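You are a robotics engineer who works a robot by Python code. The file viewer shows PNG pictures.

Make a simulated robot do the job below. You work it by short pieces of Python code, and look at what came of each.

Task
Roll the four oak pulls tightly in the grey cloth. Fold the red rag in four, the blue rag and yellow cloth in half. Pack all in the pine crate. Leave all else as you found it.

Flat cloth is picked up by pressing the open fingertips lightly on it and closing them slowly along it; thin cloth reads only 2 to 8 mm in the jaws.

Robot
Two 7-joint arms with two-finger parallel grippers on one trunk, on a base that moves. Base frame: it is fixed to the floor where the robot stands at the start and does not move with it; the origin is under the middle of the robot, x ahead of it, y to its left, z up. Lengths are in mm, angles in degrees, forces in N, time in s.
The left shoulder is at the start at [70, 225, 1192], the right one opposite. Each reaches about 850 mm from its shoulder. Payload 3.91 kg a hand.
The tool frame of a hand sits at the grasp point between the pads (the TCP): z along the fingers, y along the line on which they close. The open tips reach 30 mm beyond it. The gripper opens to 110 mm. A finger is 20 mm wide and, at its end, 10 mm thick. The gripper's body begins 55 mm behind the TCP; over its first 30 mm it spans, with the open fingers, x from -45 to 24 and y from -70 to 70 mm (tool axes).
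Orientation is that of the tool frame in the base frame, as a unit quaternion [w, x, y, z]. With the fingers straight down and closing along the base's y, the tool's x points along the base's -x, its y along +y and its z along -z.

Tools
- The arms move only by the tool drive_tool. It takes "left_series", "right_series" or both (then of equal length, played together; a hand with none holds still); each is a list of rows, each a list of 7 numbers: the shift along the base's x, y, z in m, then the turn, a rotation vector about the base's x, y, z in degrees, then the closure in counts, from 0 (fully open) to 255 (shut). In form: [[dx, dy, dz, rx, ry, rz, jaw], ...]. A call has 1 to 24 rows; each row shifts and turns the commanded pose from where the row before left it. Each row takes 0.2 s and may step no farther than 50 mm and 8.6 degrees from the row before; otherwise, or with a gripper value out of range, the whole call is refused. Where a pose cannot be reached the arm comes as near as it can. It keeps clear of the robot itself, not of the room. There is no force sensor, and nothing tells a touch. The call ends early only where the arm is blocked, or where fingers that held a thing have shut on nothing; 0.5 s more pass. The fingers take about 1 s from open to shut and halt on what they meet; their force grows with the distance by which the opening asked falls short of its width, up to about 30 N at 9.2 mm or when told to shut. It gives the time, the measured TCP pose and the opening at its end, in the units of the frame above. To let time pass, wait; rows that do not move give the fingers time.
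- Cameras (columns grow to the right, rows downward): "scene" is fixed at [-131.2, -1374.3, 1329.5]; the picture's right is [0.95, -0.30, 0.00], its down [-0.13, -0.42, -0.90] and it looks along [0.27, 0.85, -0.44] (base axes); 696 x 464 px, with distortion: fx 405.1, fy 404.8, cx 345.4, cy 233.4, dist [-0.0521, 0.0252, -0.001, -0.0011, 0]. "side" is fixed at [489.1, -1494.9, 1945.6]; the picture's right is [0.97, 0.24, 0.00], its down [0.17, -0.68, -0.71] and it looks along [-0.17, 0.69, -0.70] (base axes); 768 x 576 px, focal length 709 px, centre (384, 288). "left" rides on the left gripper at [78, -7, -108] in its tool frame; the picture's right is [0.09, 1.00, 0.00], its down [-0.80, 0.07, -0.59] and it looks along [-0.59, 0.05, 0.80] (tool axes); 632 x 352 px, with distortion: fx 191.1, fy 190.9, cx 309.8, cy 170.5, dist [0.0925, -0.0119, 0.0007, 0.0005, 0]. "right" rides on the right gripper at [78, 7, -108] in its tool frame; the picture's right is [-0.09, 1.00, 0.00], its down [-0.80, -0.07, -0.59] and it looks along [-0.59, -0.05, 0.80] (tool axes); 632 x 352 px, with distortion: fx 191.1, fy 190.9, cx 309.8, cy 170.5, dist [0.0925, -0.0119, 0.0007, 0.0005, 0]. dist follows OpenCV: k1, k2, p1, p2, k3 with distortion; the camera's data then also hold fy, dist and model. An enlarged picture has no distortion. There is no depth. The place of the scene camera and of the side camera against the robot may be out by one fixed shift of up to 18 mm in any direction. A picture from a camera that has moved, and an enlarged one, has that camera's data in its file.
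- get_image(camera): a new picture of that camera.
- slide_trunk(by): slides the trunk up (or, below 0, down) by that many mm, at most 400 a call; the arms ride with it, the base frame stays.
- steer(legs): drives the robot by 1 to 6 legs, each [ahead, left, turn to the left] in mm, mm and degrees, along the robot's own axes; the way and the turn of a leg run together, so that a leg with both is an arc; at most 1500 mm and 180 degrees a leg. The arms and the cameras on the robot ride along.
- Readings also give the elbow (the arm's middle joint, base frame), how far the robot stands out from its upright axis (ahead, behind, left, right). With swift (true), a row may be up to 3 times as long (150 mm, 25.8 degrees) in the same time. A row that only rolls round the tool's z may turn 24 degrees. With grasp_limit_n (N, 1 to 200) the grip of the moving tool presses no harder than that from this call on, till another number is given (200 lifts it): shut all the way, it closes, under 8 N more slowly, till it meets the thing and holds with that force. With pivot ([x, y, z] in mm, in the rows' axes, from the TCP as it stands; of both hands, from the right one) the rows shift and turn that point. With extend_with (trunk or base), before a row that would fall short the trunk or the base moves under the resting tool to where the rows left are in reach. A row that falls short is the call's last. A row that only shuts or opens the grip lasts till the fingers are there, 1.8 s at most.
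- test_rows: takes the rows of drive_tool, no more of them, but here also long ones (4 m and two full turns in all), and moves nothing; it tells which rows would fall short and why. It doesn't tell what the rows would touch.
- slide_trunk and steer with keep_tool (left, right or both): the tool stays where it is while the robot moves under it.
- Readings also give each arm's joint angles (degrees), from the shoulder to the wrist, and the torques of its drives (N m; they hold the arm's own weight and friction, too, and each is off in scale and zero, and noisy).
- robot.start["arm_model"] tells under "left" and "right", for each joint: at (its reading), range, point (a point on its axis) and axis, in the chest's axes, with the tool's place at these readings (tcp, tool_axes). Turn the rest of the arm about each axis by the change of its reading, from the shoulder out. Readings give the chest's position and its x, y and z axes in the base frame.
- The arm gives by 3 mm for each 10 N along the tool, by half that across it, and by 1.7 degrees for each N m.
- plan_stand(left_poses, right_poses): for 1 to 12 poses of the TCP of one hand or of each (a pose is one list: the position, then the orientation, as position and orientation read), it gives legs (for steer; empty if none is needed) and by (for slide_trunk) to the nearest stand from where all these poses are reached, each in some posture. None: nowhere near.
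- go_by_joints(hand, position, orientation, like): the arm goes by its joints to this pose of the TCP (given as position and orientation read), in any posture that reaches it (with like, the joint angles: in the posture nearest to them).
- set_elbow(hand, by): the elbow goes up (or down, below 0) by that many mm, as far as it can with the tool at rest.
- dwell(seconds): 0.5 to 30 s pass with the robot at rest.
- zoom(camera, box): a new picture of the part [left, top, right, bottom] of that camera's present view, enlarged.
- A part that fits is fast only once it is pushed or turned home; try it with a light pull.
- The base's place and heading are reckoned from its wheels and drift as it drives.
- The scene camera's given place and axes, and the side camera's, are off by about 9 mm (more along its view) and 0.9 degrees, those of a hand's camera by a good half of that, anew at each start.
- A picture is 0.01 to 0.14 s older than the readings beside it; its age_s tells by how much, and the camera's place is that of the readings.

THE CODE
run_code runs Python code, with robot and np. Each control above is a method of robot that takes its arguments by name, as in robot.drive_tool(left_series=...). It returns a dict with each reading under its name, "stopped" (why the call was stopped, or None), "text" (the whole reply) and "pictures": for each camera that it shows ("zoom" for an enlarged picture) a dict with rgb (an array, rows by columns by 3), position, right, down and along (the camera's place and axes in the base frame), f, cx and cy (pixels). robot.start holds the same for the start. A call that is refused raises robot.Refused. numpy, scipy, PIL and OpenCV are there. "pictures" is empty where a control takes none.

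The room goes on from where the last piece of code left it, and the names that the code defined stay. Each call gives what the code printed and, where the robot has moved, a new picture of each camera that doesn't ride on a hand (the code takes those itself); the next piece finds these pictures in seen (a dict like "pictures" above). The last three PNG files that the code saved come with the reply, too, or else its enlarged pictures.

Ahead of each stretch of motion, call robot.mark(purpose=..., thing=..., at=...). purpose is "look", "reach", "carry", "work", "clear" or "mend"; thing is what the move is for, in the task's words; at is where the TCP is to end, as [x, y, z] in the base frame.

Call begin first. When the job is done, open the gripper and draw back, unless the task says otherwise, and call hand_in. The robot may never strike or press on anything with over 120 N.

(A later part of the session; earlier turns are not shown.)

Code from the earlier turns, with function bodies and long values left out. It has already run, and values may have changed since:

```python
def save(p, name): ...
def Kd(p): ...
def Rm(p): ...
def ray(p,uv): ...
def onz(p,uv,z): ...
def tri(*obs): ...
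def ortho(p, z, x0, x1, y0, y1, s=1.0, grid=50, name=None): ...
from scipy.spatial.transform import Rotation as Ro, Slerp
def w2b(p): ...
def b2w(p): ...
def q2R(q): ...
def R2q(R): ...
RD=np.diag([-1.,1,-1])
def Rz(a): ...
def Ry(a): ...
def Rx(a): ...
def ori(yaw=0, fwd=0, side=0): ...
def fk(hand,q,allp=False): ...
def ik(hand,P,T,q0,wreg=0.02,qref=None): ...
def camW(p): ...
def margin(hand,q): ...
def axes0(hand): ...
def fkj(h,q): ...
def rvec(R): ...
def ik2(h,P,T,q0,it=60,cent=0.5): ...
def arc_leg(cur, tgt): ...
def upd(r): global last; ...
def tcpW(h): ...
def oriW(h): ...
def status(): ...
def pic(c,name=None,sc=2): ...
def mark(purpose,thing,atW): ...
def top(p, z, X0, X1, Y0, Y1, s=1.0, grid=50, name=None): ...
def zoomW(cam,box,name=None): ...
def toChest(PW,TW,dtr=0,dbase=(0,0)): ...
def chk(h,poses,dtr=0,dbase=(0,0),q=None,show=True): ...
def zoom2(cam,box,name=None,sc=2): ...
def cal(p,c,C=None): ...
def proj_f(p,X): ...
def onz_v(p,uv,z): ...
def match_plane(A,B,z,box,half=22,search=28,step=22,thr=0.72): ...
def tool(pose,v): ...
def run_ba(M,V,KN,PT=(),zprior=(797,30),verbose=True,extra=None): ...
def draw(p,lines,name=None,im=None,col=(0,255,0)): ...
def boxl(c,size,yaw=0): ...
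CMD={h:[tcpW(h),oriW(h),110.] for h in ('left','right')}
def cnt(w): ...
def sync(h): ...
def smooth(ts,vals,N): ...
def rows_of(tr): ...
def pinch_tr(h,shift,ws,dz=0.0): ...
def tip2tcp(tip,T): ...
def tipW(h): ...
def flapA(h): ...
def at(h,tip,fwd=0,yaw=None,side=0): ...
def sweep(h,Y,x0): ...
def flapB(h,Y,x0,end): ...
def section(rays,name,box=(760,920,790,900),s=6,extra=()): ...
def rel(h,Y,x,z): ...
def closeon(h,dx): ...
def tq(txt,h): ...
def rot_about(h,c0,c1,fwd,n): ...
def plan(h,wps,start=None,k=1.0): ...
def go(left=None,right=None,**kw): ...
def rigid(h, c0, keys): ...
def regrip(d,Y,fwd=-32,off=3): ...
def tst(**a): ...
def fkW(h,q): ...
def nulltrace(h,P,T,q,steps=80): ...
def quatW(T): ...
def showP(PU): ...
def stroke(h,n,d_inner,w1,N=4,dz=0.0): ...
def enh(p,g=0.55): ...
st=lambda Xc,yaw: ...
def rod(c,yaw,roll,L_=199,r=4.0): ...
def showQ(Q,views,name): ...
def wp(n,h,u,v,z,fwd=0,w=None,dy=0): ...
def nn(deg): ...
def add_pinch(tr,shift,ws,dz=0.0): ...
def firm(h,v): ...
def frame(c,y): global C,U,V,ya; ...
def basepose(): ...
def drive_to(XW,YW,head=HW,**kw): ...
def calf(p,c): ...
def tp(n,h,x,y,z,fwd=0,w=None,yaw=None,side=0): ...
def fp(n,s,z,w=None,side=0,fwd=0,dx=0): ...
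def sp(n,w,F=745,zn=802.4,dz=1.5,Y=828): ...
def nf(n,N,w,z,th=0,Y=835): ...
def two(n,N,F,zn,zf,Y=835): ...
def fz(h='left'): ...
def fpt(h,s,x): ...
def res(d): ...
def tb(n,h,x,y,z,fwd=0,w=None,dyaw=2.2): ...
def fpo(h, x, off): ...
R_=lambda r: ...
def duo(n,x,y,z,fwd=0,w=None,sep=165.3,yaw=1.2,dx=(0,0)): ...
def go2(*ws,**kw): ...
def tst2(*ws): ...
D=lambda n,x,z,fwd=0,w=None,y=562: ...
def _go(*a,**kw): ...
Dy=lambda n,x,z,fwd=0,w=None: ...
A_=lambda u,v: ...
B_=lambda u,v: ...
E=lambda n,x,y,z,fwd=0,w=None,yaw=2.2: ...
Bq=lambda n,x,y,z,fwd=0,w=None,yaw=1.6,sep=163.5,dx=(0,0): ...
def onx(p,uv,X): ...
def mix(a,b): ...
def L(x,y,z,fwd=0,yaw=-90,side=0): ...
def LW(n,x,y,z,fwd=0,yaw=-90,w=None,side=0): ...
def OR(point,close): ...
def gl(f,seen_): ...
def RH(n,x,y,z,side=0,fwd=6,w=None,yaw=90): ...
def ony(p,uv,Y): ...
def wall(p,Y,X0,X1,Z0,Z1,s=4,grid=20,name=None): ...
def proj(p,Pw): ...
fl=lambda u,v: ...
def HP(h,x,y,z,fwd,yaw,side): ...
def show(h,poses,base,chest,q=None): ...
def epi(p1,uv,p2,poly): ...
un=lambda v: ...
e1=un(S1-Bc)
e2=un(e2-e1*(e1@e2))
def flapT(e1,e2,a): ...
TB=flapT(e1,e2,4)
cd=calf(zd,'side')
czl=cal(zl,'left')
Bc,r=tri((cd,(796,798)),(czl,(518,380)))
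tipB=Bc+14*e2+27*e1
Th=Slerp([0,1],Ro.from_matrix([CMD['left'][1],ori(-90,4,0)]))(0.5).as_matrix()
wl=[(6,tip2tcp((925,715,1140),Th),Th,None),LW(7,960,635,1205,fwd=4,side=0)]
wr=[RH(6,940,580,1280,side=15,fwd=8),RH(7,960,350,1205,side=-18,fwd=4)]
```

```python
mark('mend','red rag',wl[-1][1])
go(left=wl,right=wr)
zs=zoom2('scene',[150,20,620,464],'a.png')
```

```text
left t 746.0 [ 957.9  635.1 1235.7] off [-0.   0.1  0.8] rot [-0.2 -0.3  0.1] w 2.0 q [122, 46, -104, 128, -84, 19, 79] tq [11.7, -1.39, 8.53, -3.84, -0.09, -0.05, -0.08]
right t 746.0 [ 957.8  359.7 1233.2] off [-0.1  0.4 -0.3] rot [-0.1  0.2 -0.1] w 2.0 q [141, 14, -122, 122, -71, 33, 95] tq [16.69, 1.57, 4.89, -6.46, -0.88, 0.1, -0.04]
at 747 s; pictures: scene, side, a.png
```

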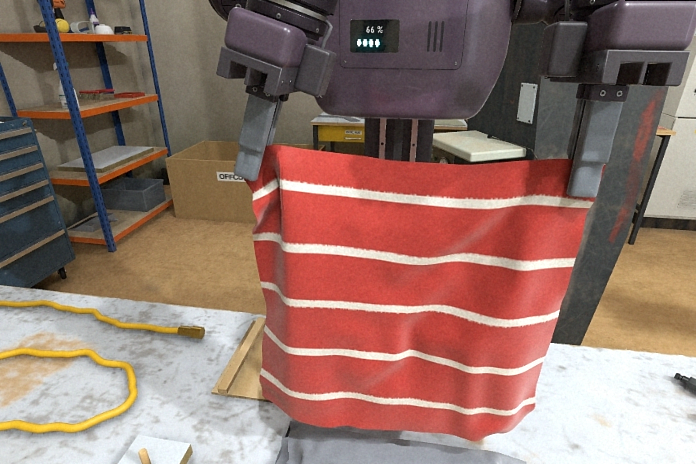

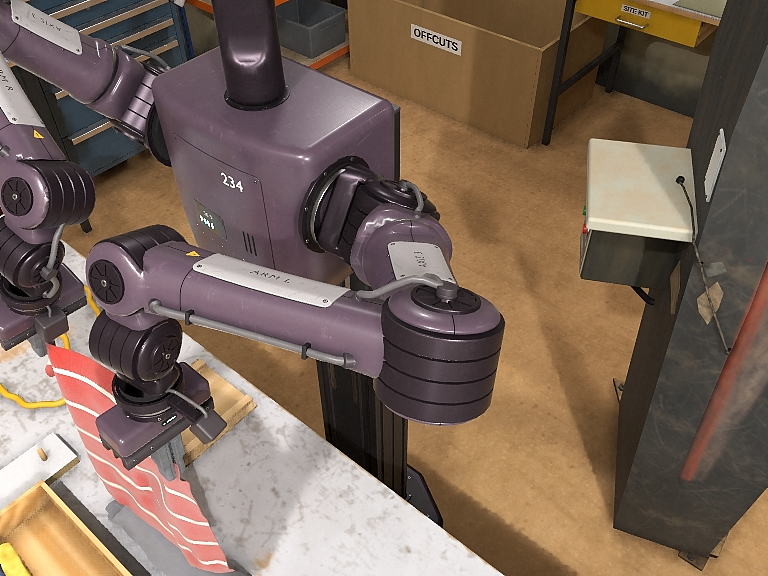

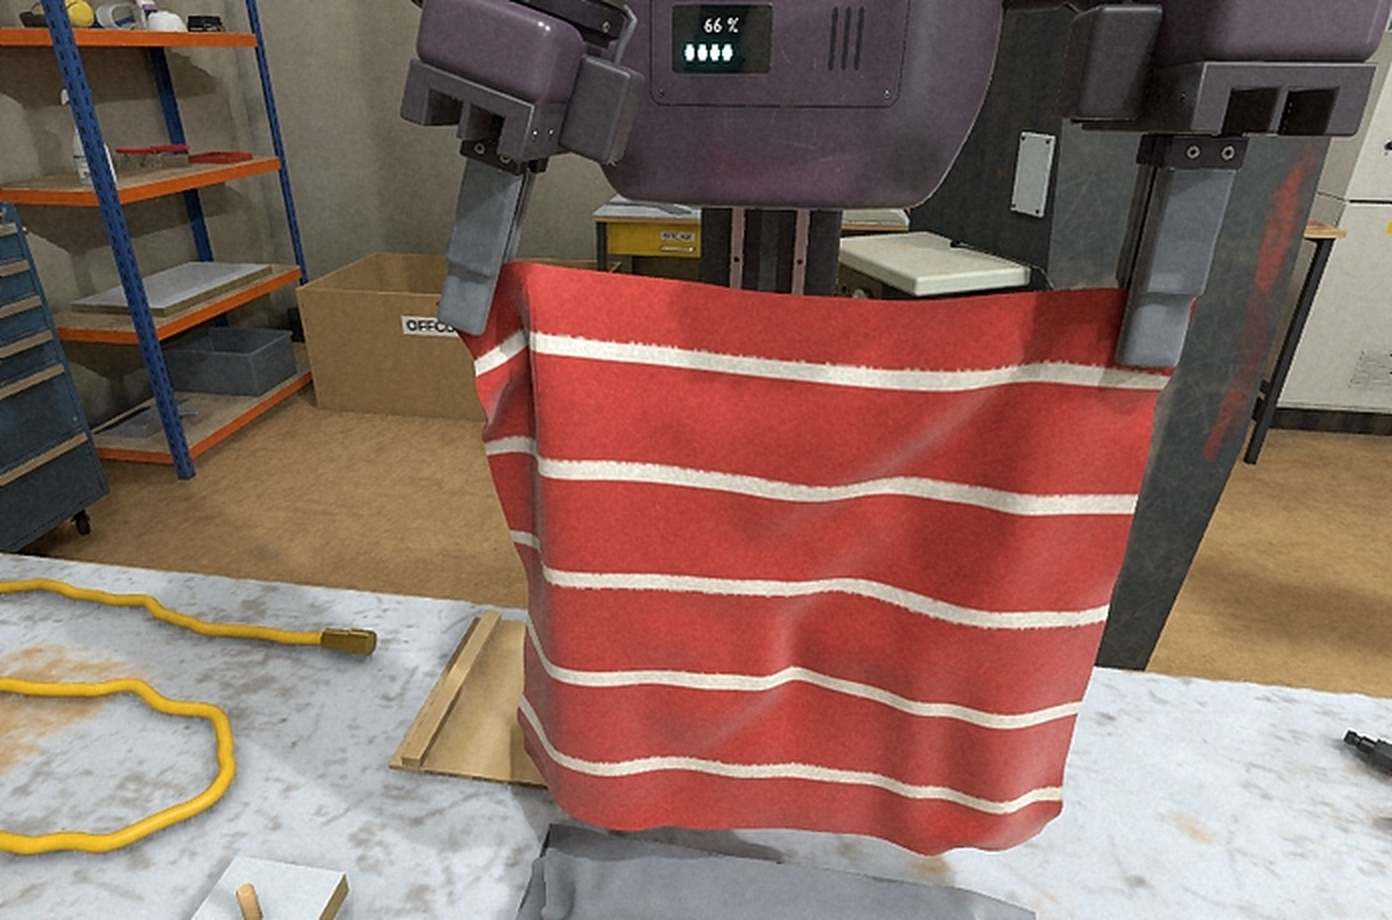

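```python
cs=calf(zs,'scene')
for n,uv in dict(topL=(1120,288),topmid=(850,296),topR=(515,260),s1L=(1172,380),s2L=(1137,504),s3L=(1108,615),s4L=(1080,708),s5L=(1062,795),hemL=(1058,815),hem1=(935,855),hem2=(750,832),hem3=(600,832),hemR=(527,750),s1R=(477,368),s2R=(486,446),s3R=(513,537),s5R=(521,708),s1=(700,358),s2=(700,477),s3=(700,582),s4=(700,678),s5=(700,767)).items():
    print(n,np.round(onx(cs,uv,960)))
pd=pic('side');cd=calf(pd,'side')
zd=zoom2('side',[0,300,330,576],'a.png');cd=calf(zd,'side')
for uv in [(0,553),(450,603),(1100,668),(1390,693)]:
    print('edge',np.round(onz(cs,uv,800.3)))
```

```text
topL [ 960.  623. 1233.]
topmid [ 960.  521. 1225.]
topR [ 960.  377. 1234.]
s1L [ 960.  650. 1196.]
s2L [ 960.  650. 1139.]
s3L [ 960.  652. 1080.]
s4L [ 960.  651. 1024.]
s5L [960. 654. 964.]
hemL [960. 655. 950.]
hem1 [960. 598. 906.]
hem2 [960. 494. 902.]
hem3 [960. 403. 882.]
hemR [960. 361. 943.]
s1R [ 960.  355. 1183.]
s2R [ 960.  355. 1142.]
s3R [ 960.  364. 1091.]
s5R [960. 360. 975.]
s1 [ 960.  459. 1194.]
s2 [ 960.  460. 1135.]
s3 [ 960.  461. 1075.]
s4 [ 960.  463. 1013.]
s5 [960. 464. 949.]
edge [ 656. -380.  800.]
edge [655. 164. 800.]
edge [644. 797. 800.]
edge [ 635. 1041.  800.]
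at 750 s; pictures: a.png
```

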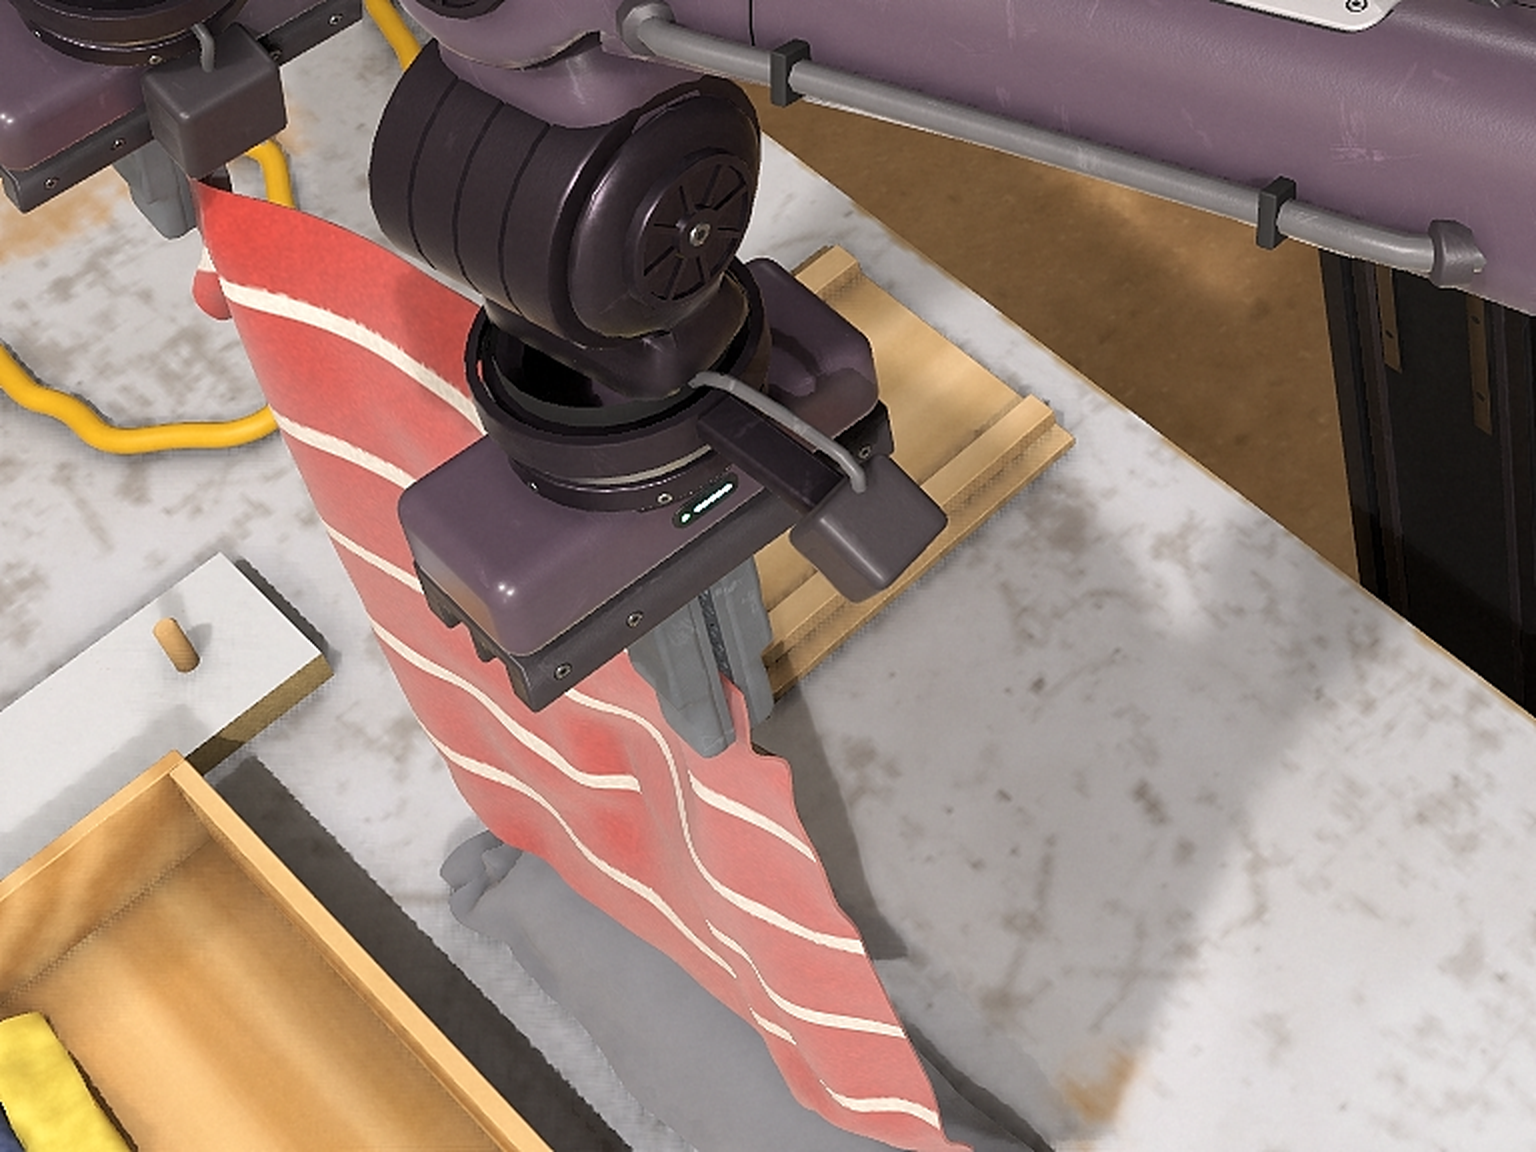

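```python
mark('carry','red rag',(690,570,1235))
drive_to(305,545,head=-114.3)
print(last['text'][:200])
print(tipW('left'),tipW('right'))
zs=zoom2('scene',[250,60,650,400],'a.png')
```

```text
leg [-269.8   88.9   -0.8]
t 752.7 stopped None baseW [303.6 545.6] head -114.3 chest z 1397.3
left [ 685.5  711.5 1236. ] z [ 0.075 -0.006 -0.997] y [ 0.997 -0.011  0.075] w 2.0 q [122.3, 46.6, -103.6, 127.7, -83.5, 19.2, 78.4]
right [ 681.9  435.7 1233.4] z [ 0.064 -0.311 -0.948] y [-0.998 -0.01  -0.064] w 2.0 q [140.9, 13.9, -122.4, 122.2, -70.8, 32.5, 95.3]
clock: 752.7
left_position: [347.1, -925.0, 1236.0]
left_orientation: [0.036, 0.974, -0.226, -0.011]
left_gripper_width: 2.0
left_joint angles: [122.3, 46.6, -103.6, 127.7, -83.5, 19.2, 78.4]
left_joi
[ 687.70953123  711.33101359 1206.08492073] [ 683.7829366   426.34447944 1204.95751638]
at 754 s; pictures: scene, side, a.png
```

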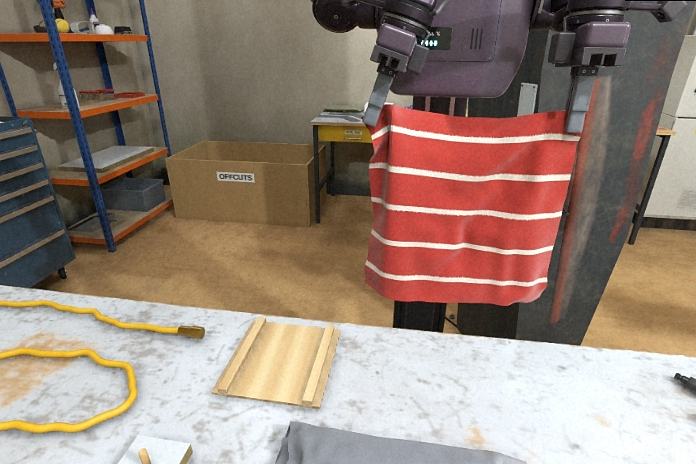

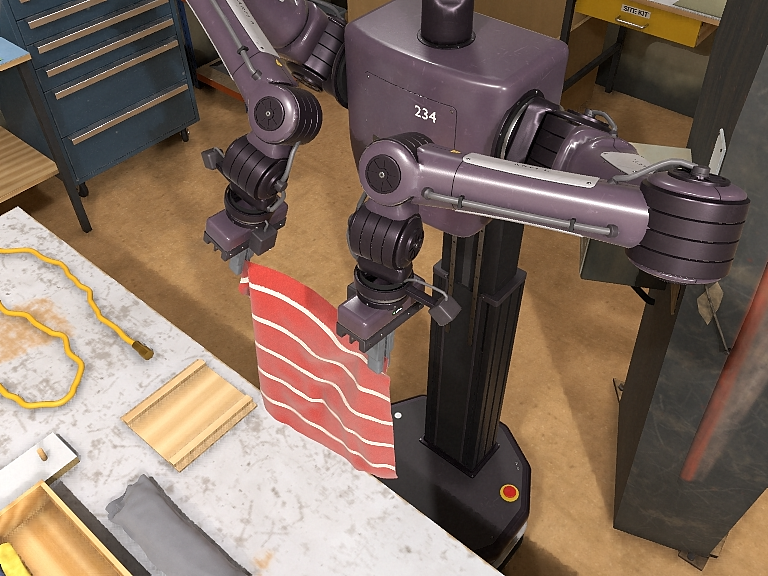

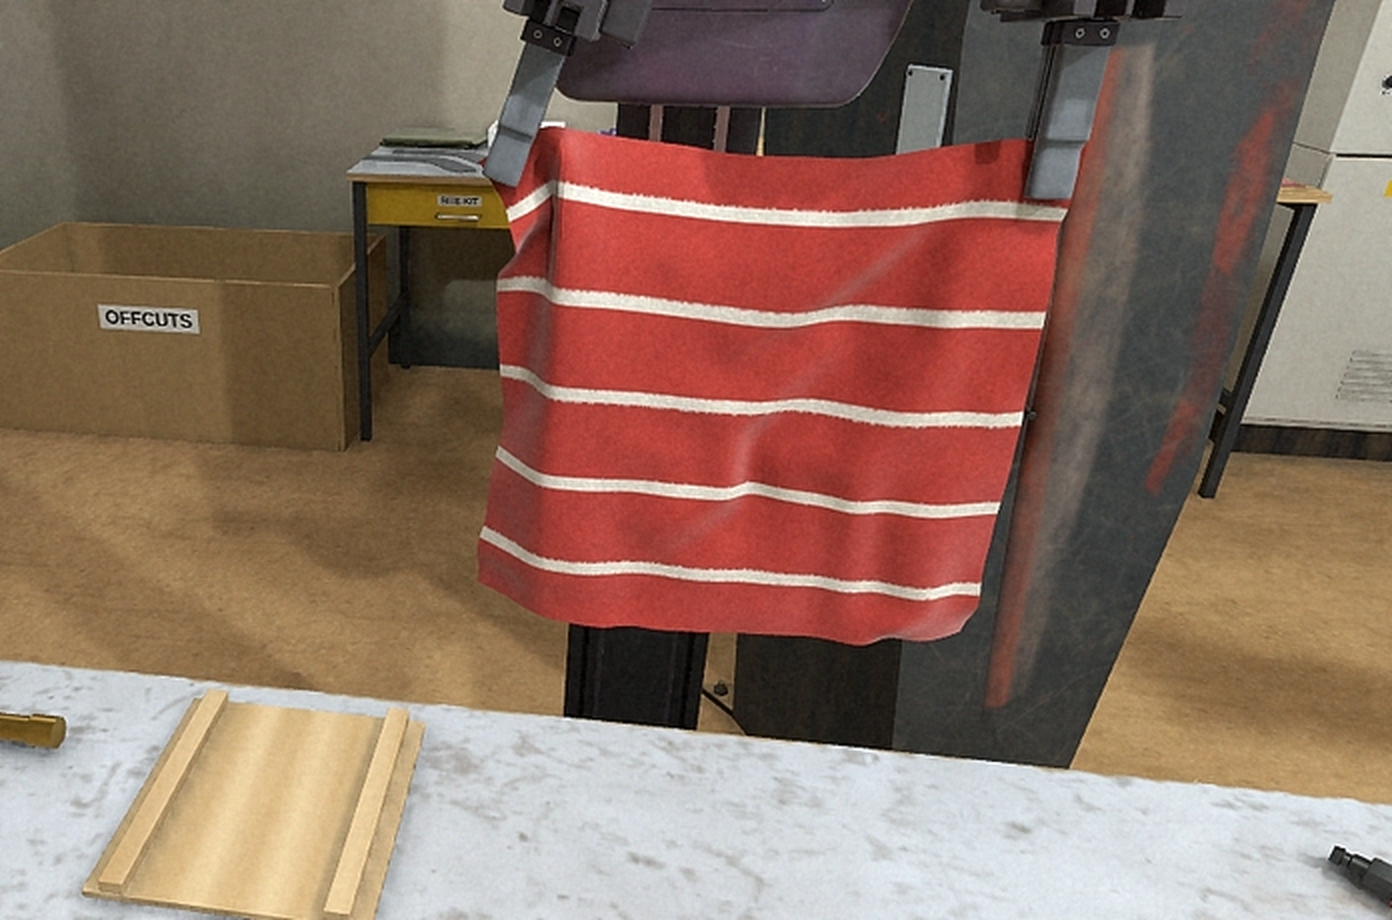

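```python
zd=zoom2('side',[190,240,510,500],'a.png');cd=calf(zd,'side');cs=calf(zs,'scene')
print(proj(cd,tipW('left')),proj(cd,tipW('right')),proj(cs,tipW('left')),proj(cs,tipW('right')))
```

```text
[898. 551.] [274. 118.] [1038.  192.] [496. 176.]
at 756 s; pictures: a.png
```

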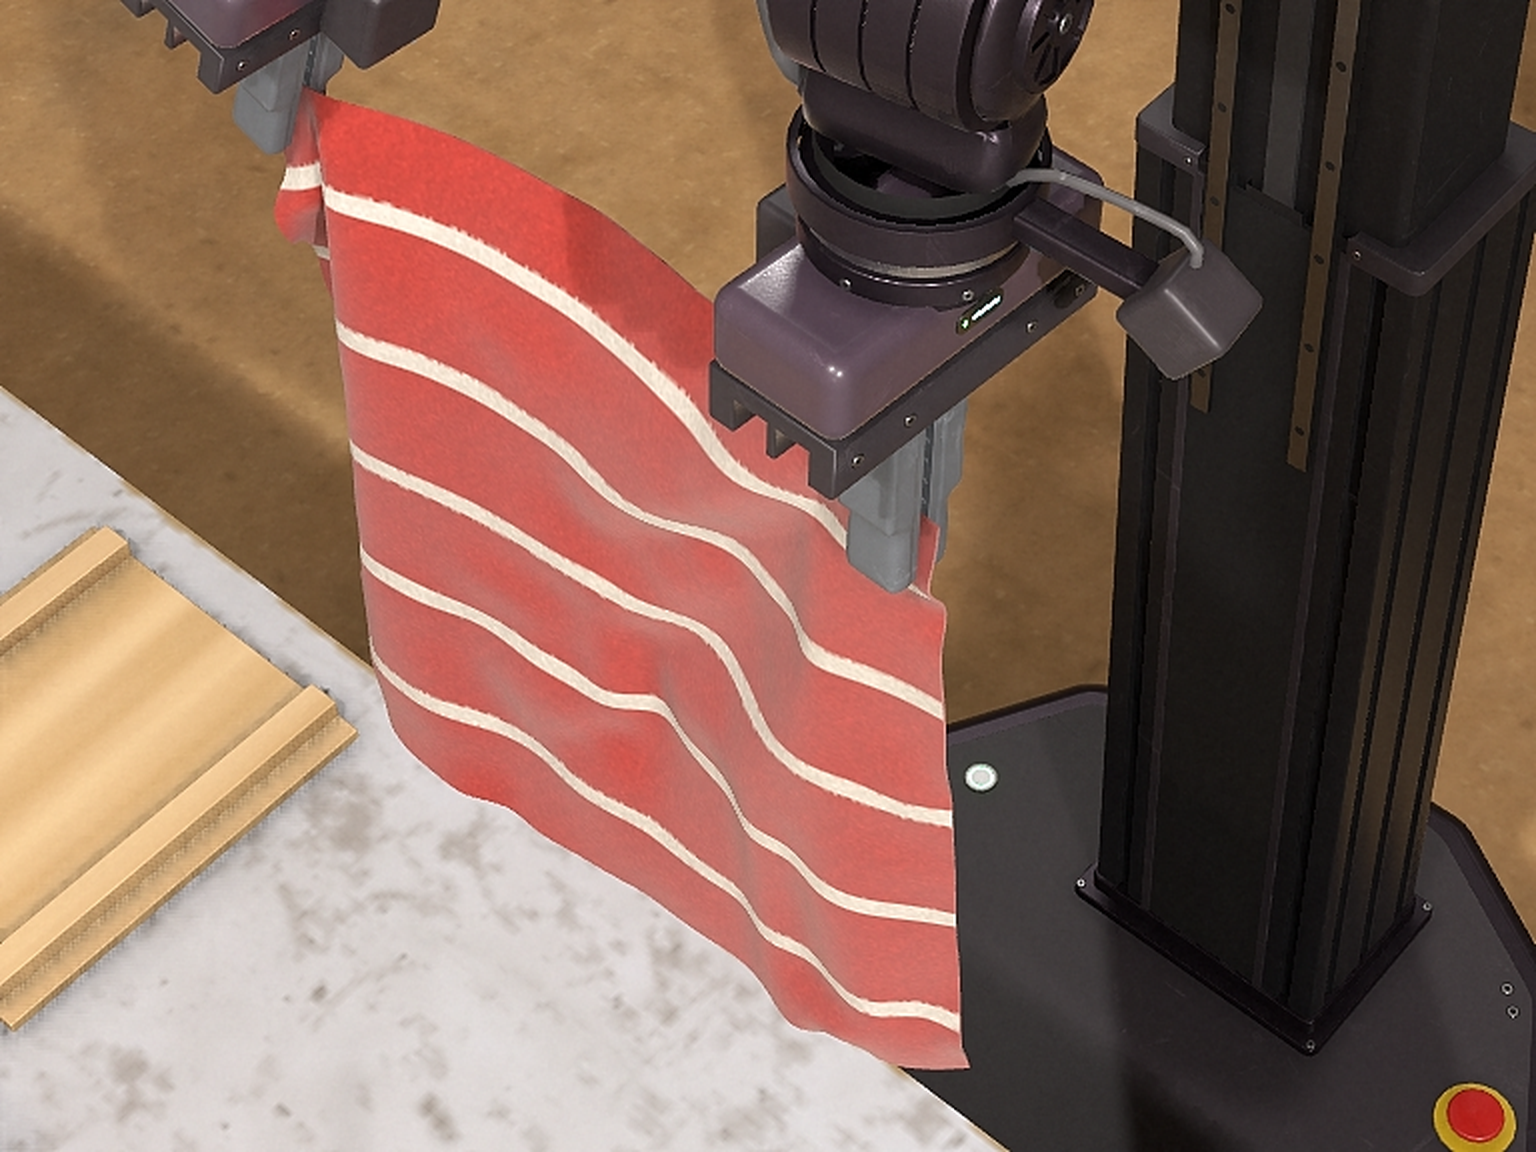

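```python
for n,a,b in [('hemL',(970,1068),(977,611)),('s5L',(960,1024),(980,588)),('s4L',(955,918),(999,508)),('s3L',(951,819),(1023,417)),('s2L',(943,712),(1045,320)),('s1L',(940,603),(1065,214)),('topL',(935,520),(1085,146))]:
    x,r=tri((cd,a),(cs,b));print(n,np.round(x),np.round(r,1))
hem=[(478,580),(520,603),(560,620),(640,628),(740,633),(830,638),(865,645),(900,640),(930,642),(960,632),(977,611)]
for uv in [(395,735),(440,780),(500,803),(560,848),(650,895),(740,962),(795,1028),(850,1042),(900,1066)]:
    print(epi(cd,uv,cs,hem))
for uv in [(0,388),(180,525),(370,668),(905,1072),(1000,1148)]:
    print('edge',np.round(onz(cd,uv,800.3)))
print('rack',np.round(onz(cd,(357,733),810)),np.round(onz(cd,(15,1028),810)))
```

```text
hemL [686. 738. 945.] [4. 4.]
s5L [685. 734. 964.] [1.1 1.1]
s4L [ 684.  731. 1021.] [1.8 1.8]
s3L [ 686.  731. 1081.] [1.9 1.9]
s2L [ 687.  729. 1139.] [1.8 1.8]
s1L [ 687.  727. 1195.] [0.2 0.2]
topL [ 688.  727. 1231.] [1.7 1.7]
(array([720.1, 476.8, 935.3]), 0.14, array([558., 619.]))
(array([724. , 507. , 937.5]), 0.13, array([606., 625.]))
(array([713.3, 527.4, 930.1]), 0.05, array([638., 628.]))
(array([713. , 559.9, 931.6]), 0.18, array([690., 630.]))
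(array([704.4, 598.5, 928.2]), 0.08, array([751., 634.]))
(array([703.7, 644. , 929.7]), 0.19, array([826., 638.]))
(array([714.7, 681.9, 939.8]), 0.05, array([896., 641.]))
(array([703.5, 698. , 933.7]), 0.07, array([917., 641.]))
(array([702.9, 721.3, 942.8]), 0.06, array([960., 632.]))
edge [653.  94. 800.]
edge [651. 227. 800.]
edge [648. 356. 800.]
edge [643. 669. 800.]
edge [644. 719. 800.]
rack [680. 385. 810.] [867. 389. 810.]
at 756 s; pictures: none, as the robot has not moved
```

```python
def CT(fwd,side,yaw0,yaw=0.7): return Rz(yaw)@Ry(-fwd)@Rx(side)@Rz(yaw0)@RD
def ZL(n,x,z,fwd,sep=297,yc=577,sl=0,sr=-25,w=None,dx=(0,0),dz=(0,0),yaw=0.7):
    out={}
    for h,sg,s,y0,d,e in(('left',1,sl,-90,dx[0],dz[0]),('right',-1,sr,90,dx[1],dz[1])):
        T=CT(fwd,s,y0,yaw);tip=np.array([x+d,yc,z+e])+nn(yaw+90)*sg*sep/2
        out[h]=(n,tip2tcp(tip,T),T,w)
    return out
p1=[ZL(4,622,1125,-8,sep=294),ZL(3,606,1048,-12),ZL(4,680,1015,-15),ZL(7,785,910,-12)]
p2=[ZL(3,745,912,5),ZL(3,695,893,22),ZL(3,657,858,36),ZL(3,636,822,42)]
go2(*p1,test=True)
for h in('left','right'):
    chk(h,[(w[h][1],w[h][2]) for w in p1+p2])
```

```text
left rows 18 max step 30.5 mm 3.6 deg
right rows 18 max step 29.8 mm 4.1 deg
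  own ik left min margin 4 max err 0.0 [  81.   22. -117.   68.  -67.   12.   47.]
  own ik right min margin 4 max err 0.0 [  79.   -9. -133.   45.  -80.   17.   54.]
every row is in reach
left [ 624.  724. 1155.] err 0 worst 0 margin 10 [ 119.   46. -118.  132.  -74.   19.   82.] elbow [262. 433. 100.]
left [ 610.  726. 1077.] err 0 worst 0 margin 12 [ 103.   46. -118.  127.  -72.    8.   78.] elbow [285. 430.  41.]
left [ 686.  726. 1044.] err 0 worst 0 margin 12 [  98.   37. -118.  105.  -72.   13.   66.] elbow [315. 395.  24.]
left [789. 726. 939.] err 0 worst 0 margin 15 [  80.   23. -114.   67.  -69.   10.   46.] elbow [345. 326. -59.]
left [741. 725. 942.] err 0 worst 0 margin 20 [  71.   40. -102.   96.  -64.  -21.   53.] elbow [293. 408. -82.]
left [682. 725. 921.] err 0 worst 0 margin 30 [ 47.  54. -91. 114. -42. -52.  36.] elbow [ 209.  457. -132.]
left [638. 725. 882.] err 0 worst 0 margin 31 [ 25.  55. -98. 113.  32. -55. -23.] elbow [ 144.  461. -174.]
left [614. 725. 844.] err 0 worst 0 margin 36 [  3.  47. -83. 103.  48. -41. -42.] elbow [  79.  434. -219.]
right [ 627.  443. 1152.] err 0 worst 0 margin 14 [ 127.    5. -124.  120.  -70.   32.   99.] elbow [ 313. -229.  172.]
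right [ 613.  441. 1075.] err 0 worst 0 margin 13 [ 112.    3. -128.  115.  -71.   23.   99.] elbow [ 350. -221.  101.]
right [ 689.  441. 1041.] err 0 worst 0 margin 9 [ 104.    1. -132.   94.  -75.   25.   80.] elbow [ 361. -211.   60.]
right [792. 441. 937.] err 0 worst 0 margin 2 [  78.   -8. -129.   43.  -82.   13.   52.] elbow [ 352. -164.  -74.]
right [744. 441. 939.] err 0 worst 0 margin 6 [  82.    4. -124.   79.  -78.  -11.   81.] elbow [ 362. -227.  -52.]
right [686. 441. 918.] err 0 worst 0 margin 3 [  77.    2. -129.   92.  -81.  -33.  108.] elbow [ 356. -216.  -78.]
right [643. 441. 880.] err 10 worst 10 margin 0 [  69.  -12. -143.   89.  -84.  -41.  134.] elbow [ 333. -148. -118.]
right [619. 441. 842.] err 50 worst 50 margin 0 [  57.  -14. -146.   78.  -84.  -49.  140.] elbow [ 299. -138. -170.]
at 756 s; pictures: scene, side
```

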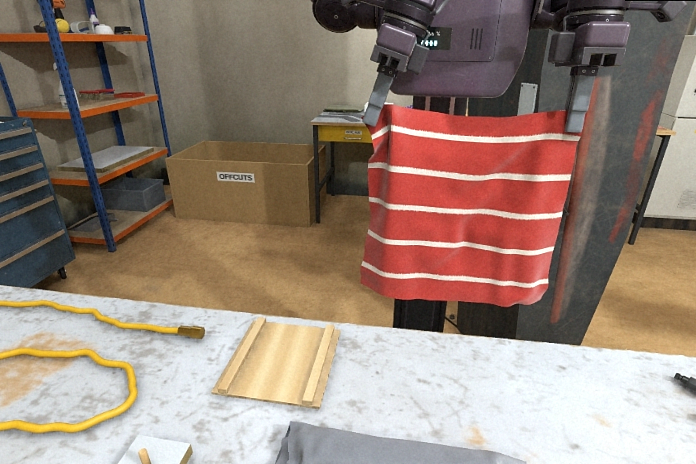

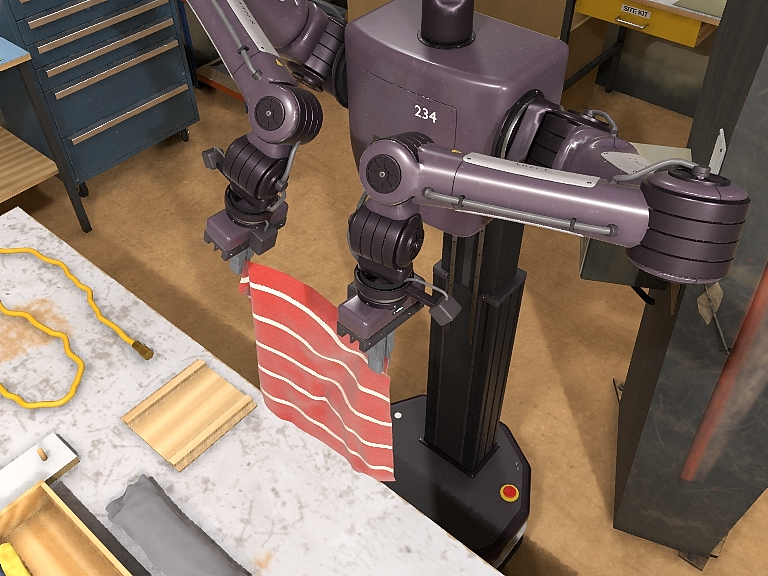

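```python
p1=[ZL(4,622,1125,-8,sep=294,sr=-22),ZL(3,606,1046,-12,sr=-22),ZL(4,672,1020,-14,sr=-22)]
mark('work','red rag',(785,577,940))
go2(*p1)
zs=zoom2('scene',[300,130,620,400],'b.png');zd=zoom2('side',[190,320,490,560],'a.png');cd=calf(zd,'side');cs=calf(zs,'scene')
```

```text
left t 758.4 [ 678.   725.2 1048.9] off [ 0.6 -0.3 -0.2] rot [-0.2 -0.3 -0.1] w 2.0 q [103, 38, -123, 111, -67, 13, 69] tq [15.73, -0.15, 7.72, -0.36, -0.39, 0.26, 0.0]
right t 758.4 [ 680.9  439.7 1047. ] off [ 0.5 -0.1  0. ] rot [-0.  -0.3 -0.1] w 2.0 q [108, 2, -133, 101, -68, 25, 86] tq [20.88, 1.16, 4.56, -2.65, -0.86, 0.45, -0.09]
at 760 s; pictures: scene, side, b.png, a.png
```

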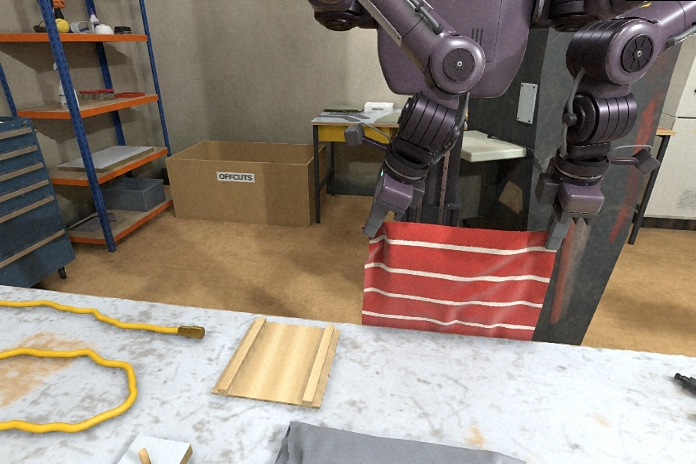

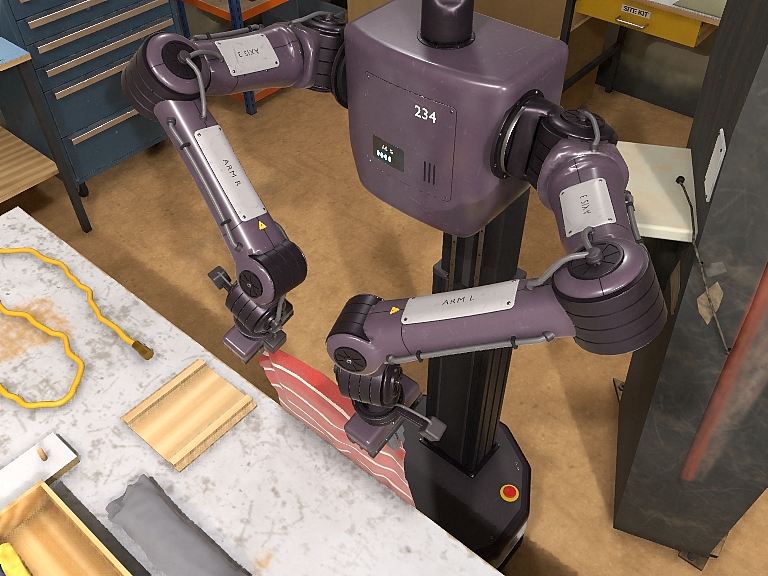

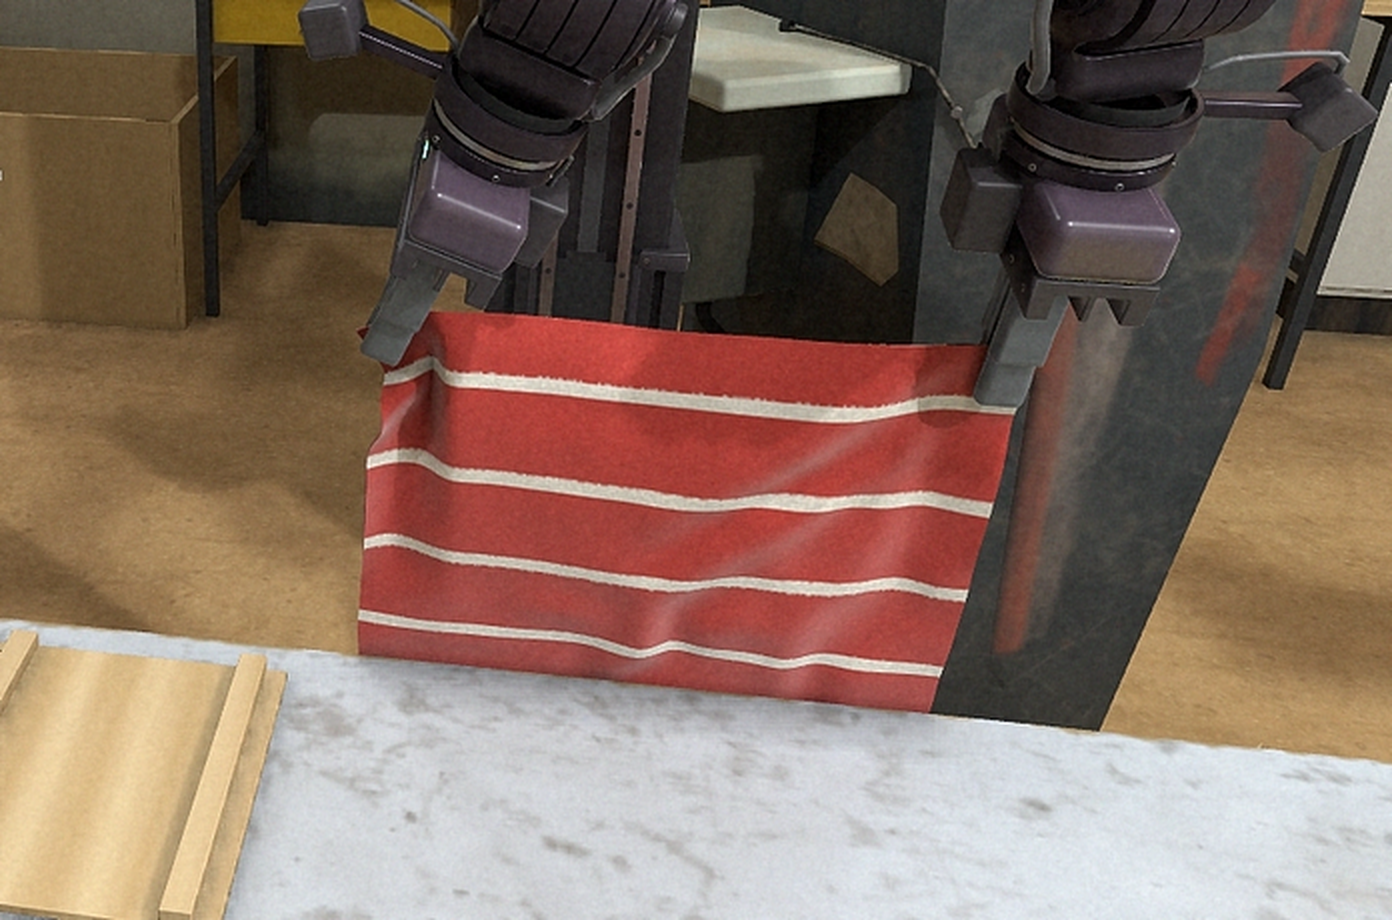

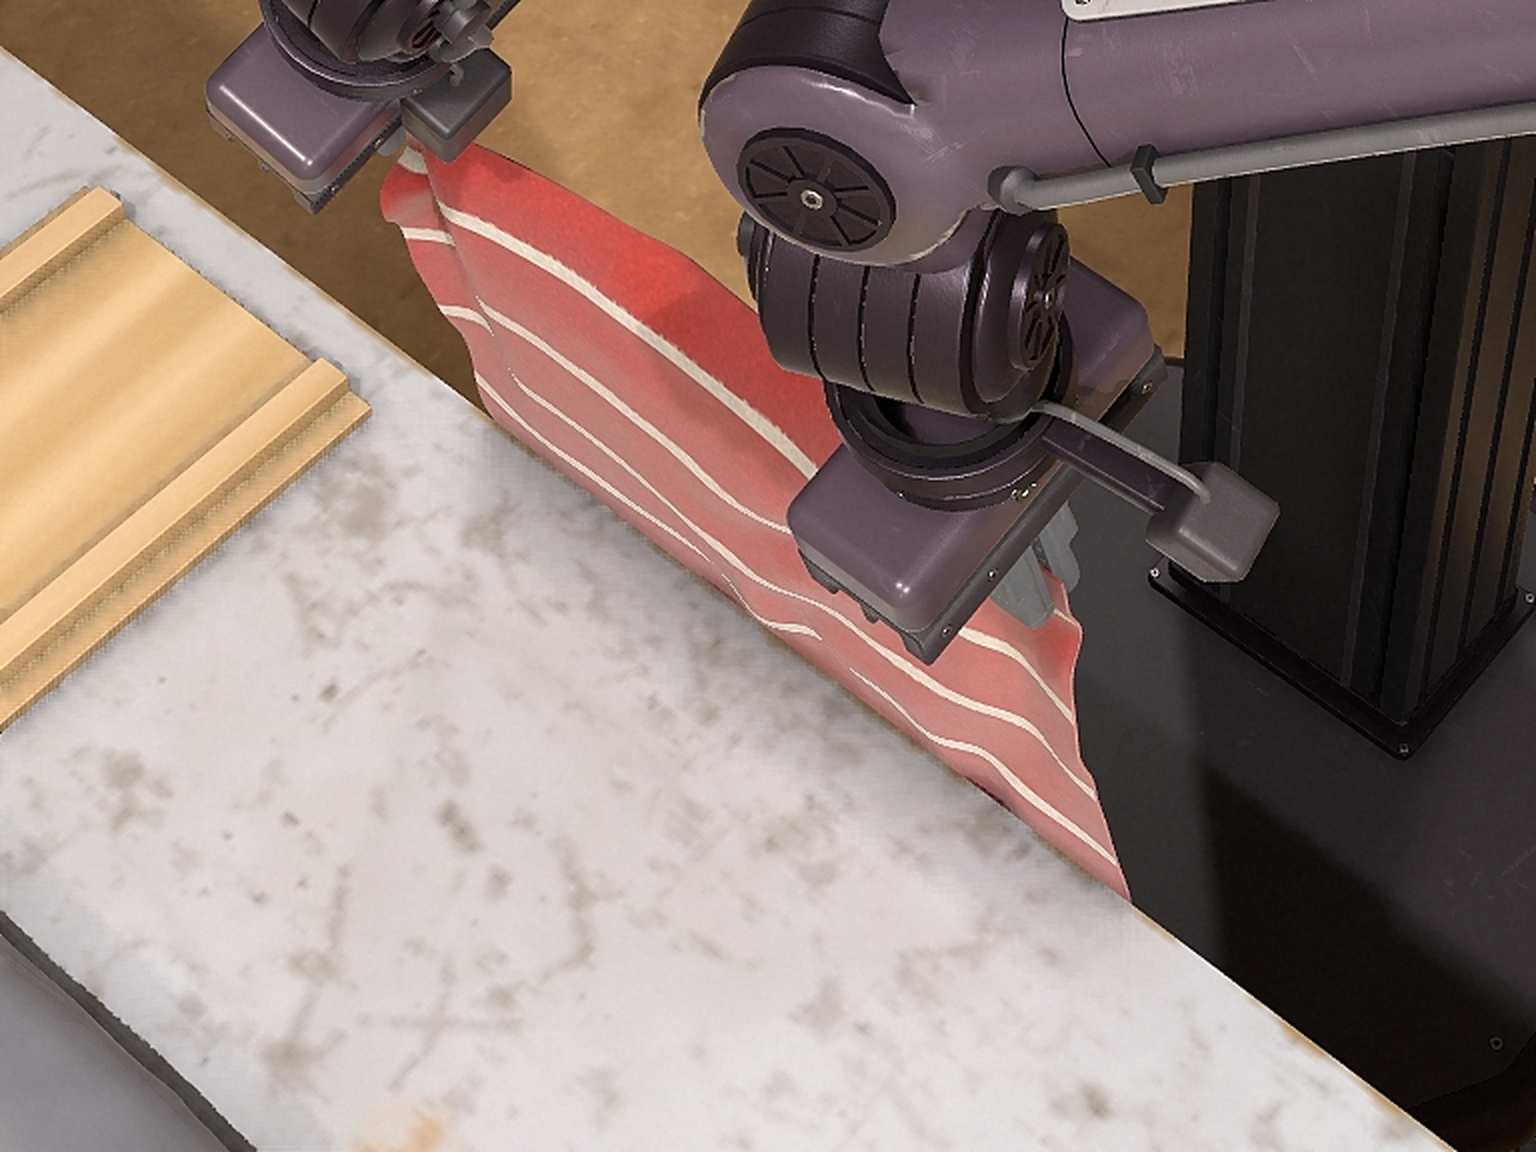

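```python
p1=[ZL(4,738,985,-14,sr=-22),ZL(4,785,935,-12,sr=-20)]
go2(*p1)
zs=zoom2('scene',[300,180,620,420],'b.png');zd=zoom2('side',[190,340,490,576],'a.png');cd=calf(zd,'side');cs=calf(zs,'scene')
pl=pic('left','c.png');pr=pic('right')
```

```text
left t 762.8 [790.6 725.3 963.6] off [ 1.1 -0.3 -0.7] rot [ 0.1  0.3 -0.2] w 2.0 q [89, 23, -124, 75, -63, 17, 53] tq [19.32, 0.66, 7.85, -0.77, -0.29, 0.11, 0.12]
right t 762.8 [794.1 438.2 961.8] off [ 1.6 -0.7 -0.8] rot [ 0.2 -0.   0.1] w 2.0 q [90, -4, -138, 63, -70, 24, 64] tq [25.92, 0.29, 3.95, -3.66, -0.99, 0.03, -0.01]
at 763 s; pictures: scene, side, b.png, a.png, c.png
```

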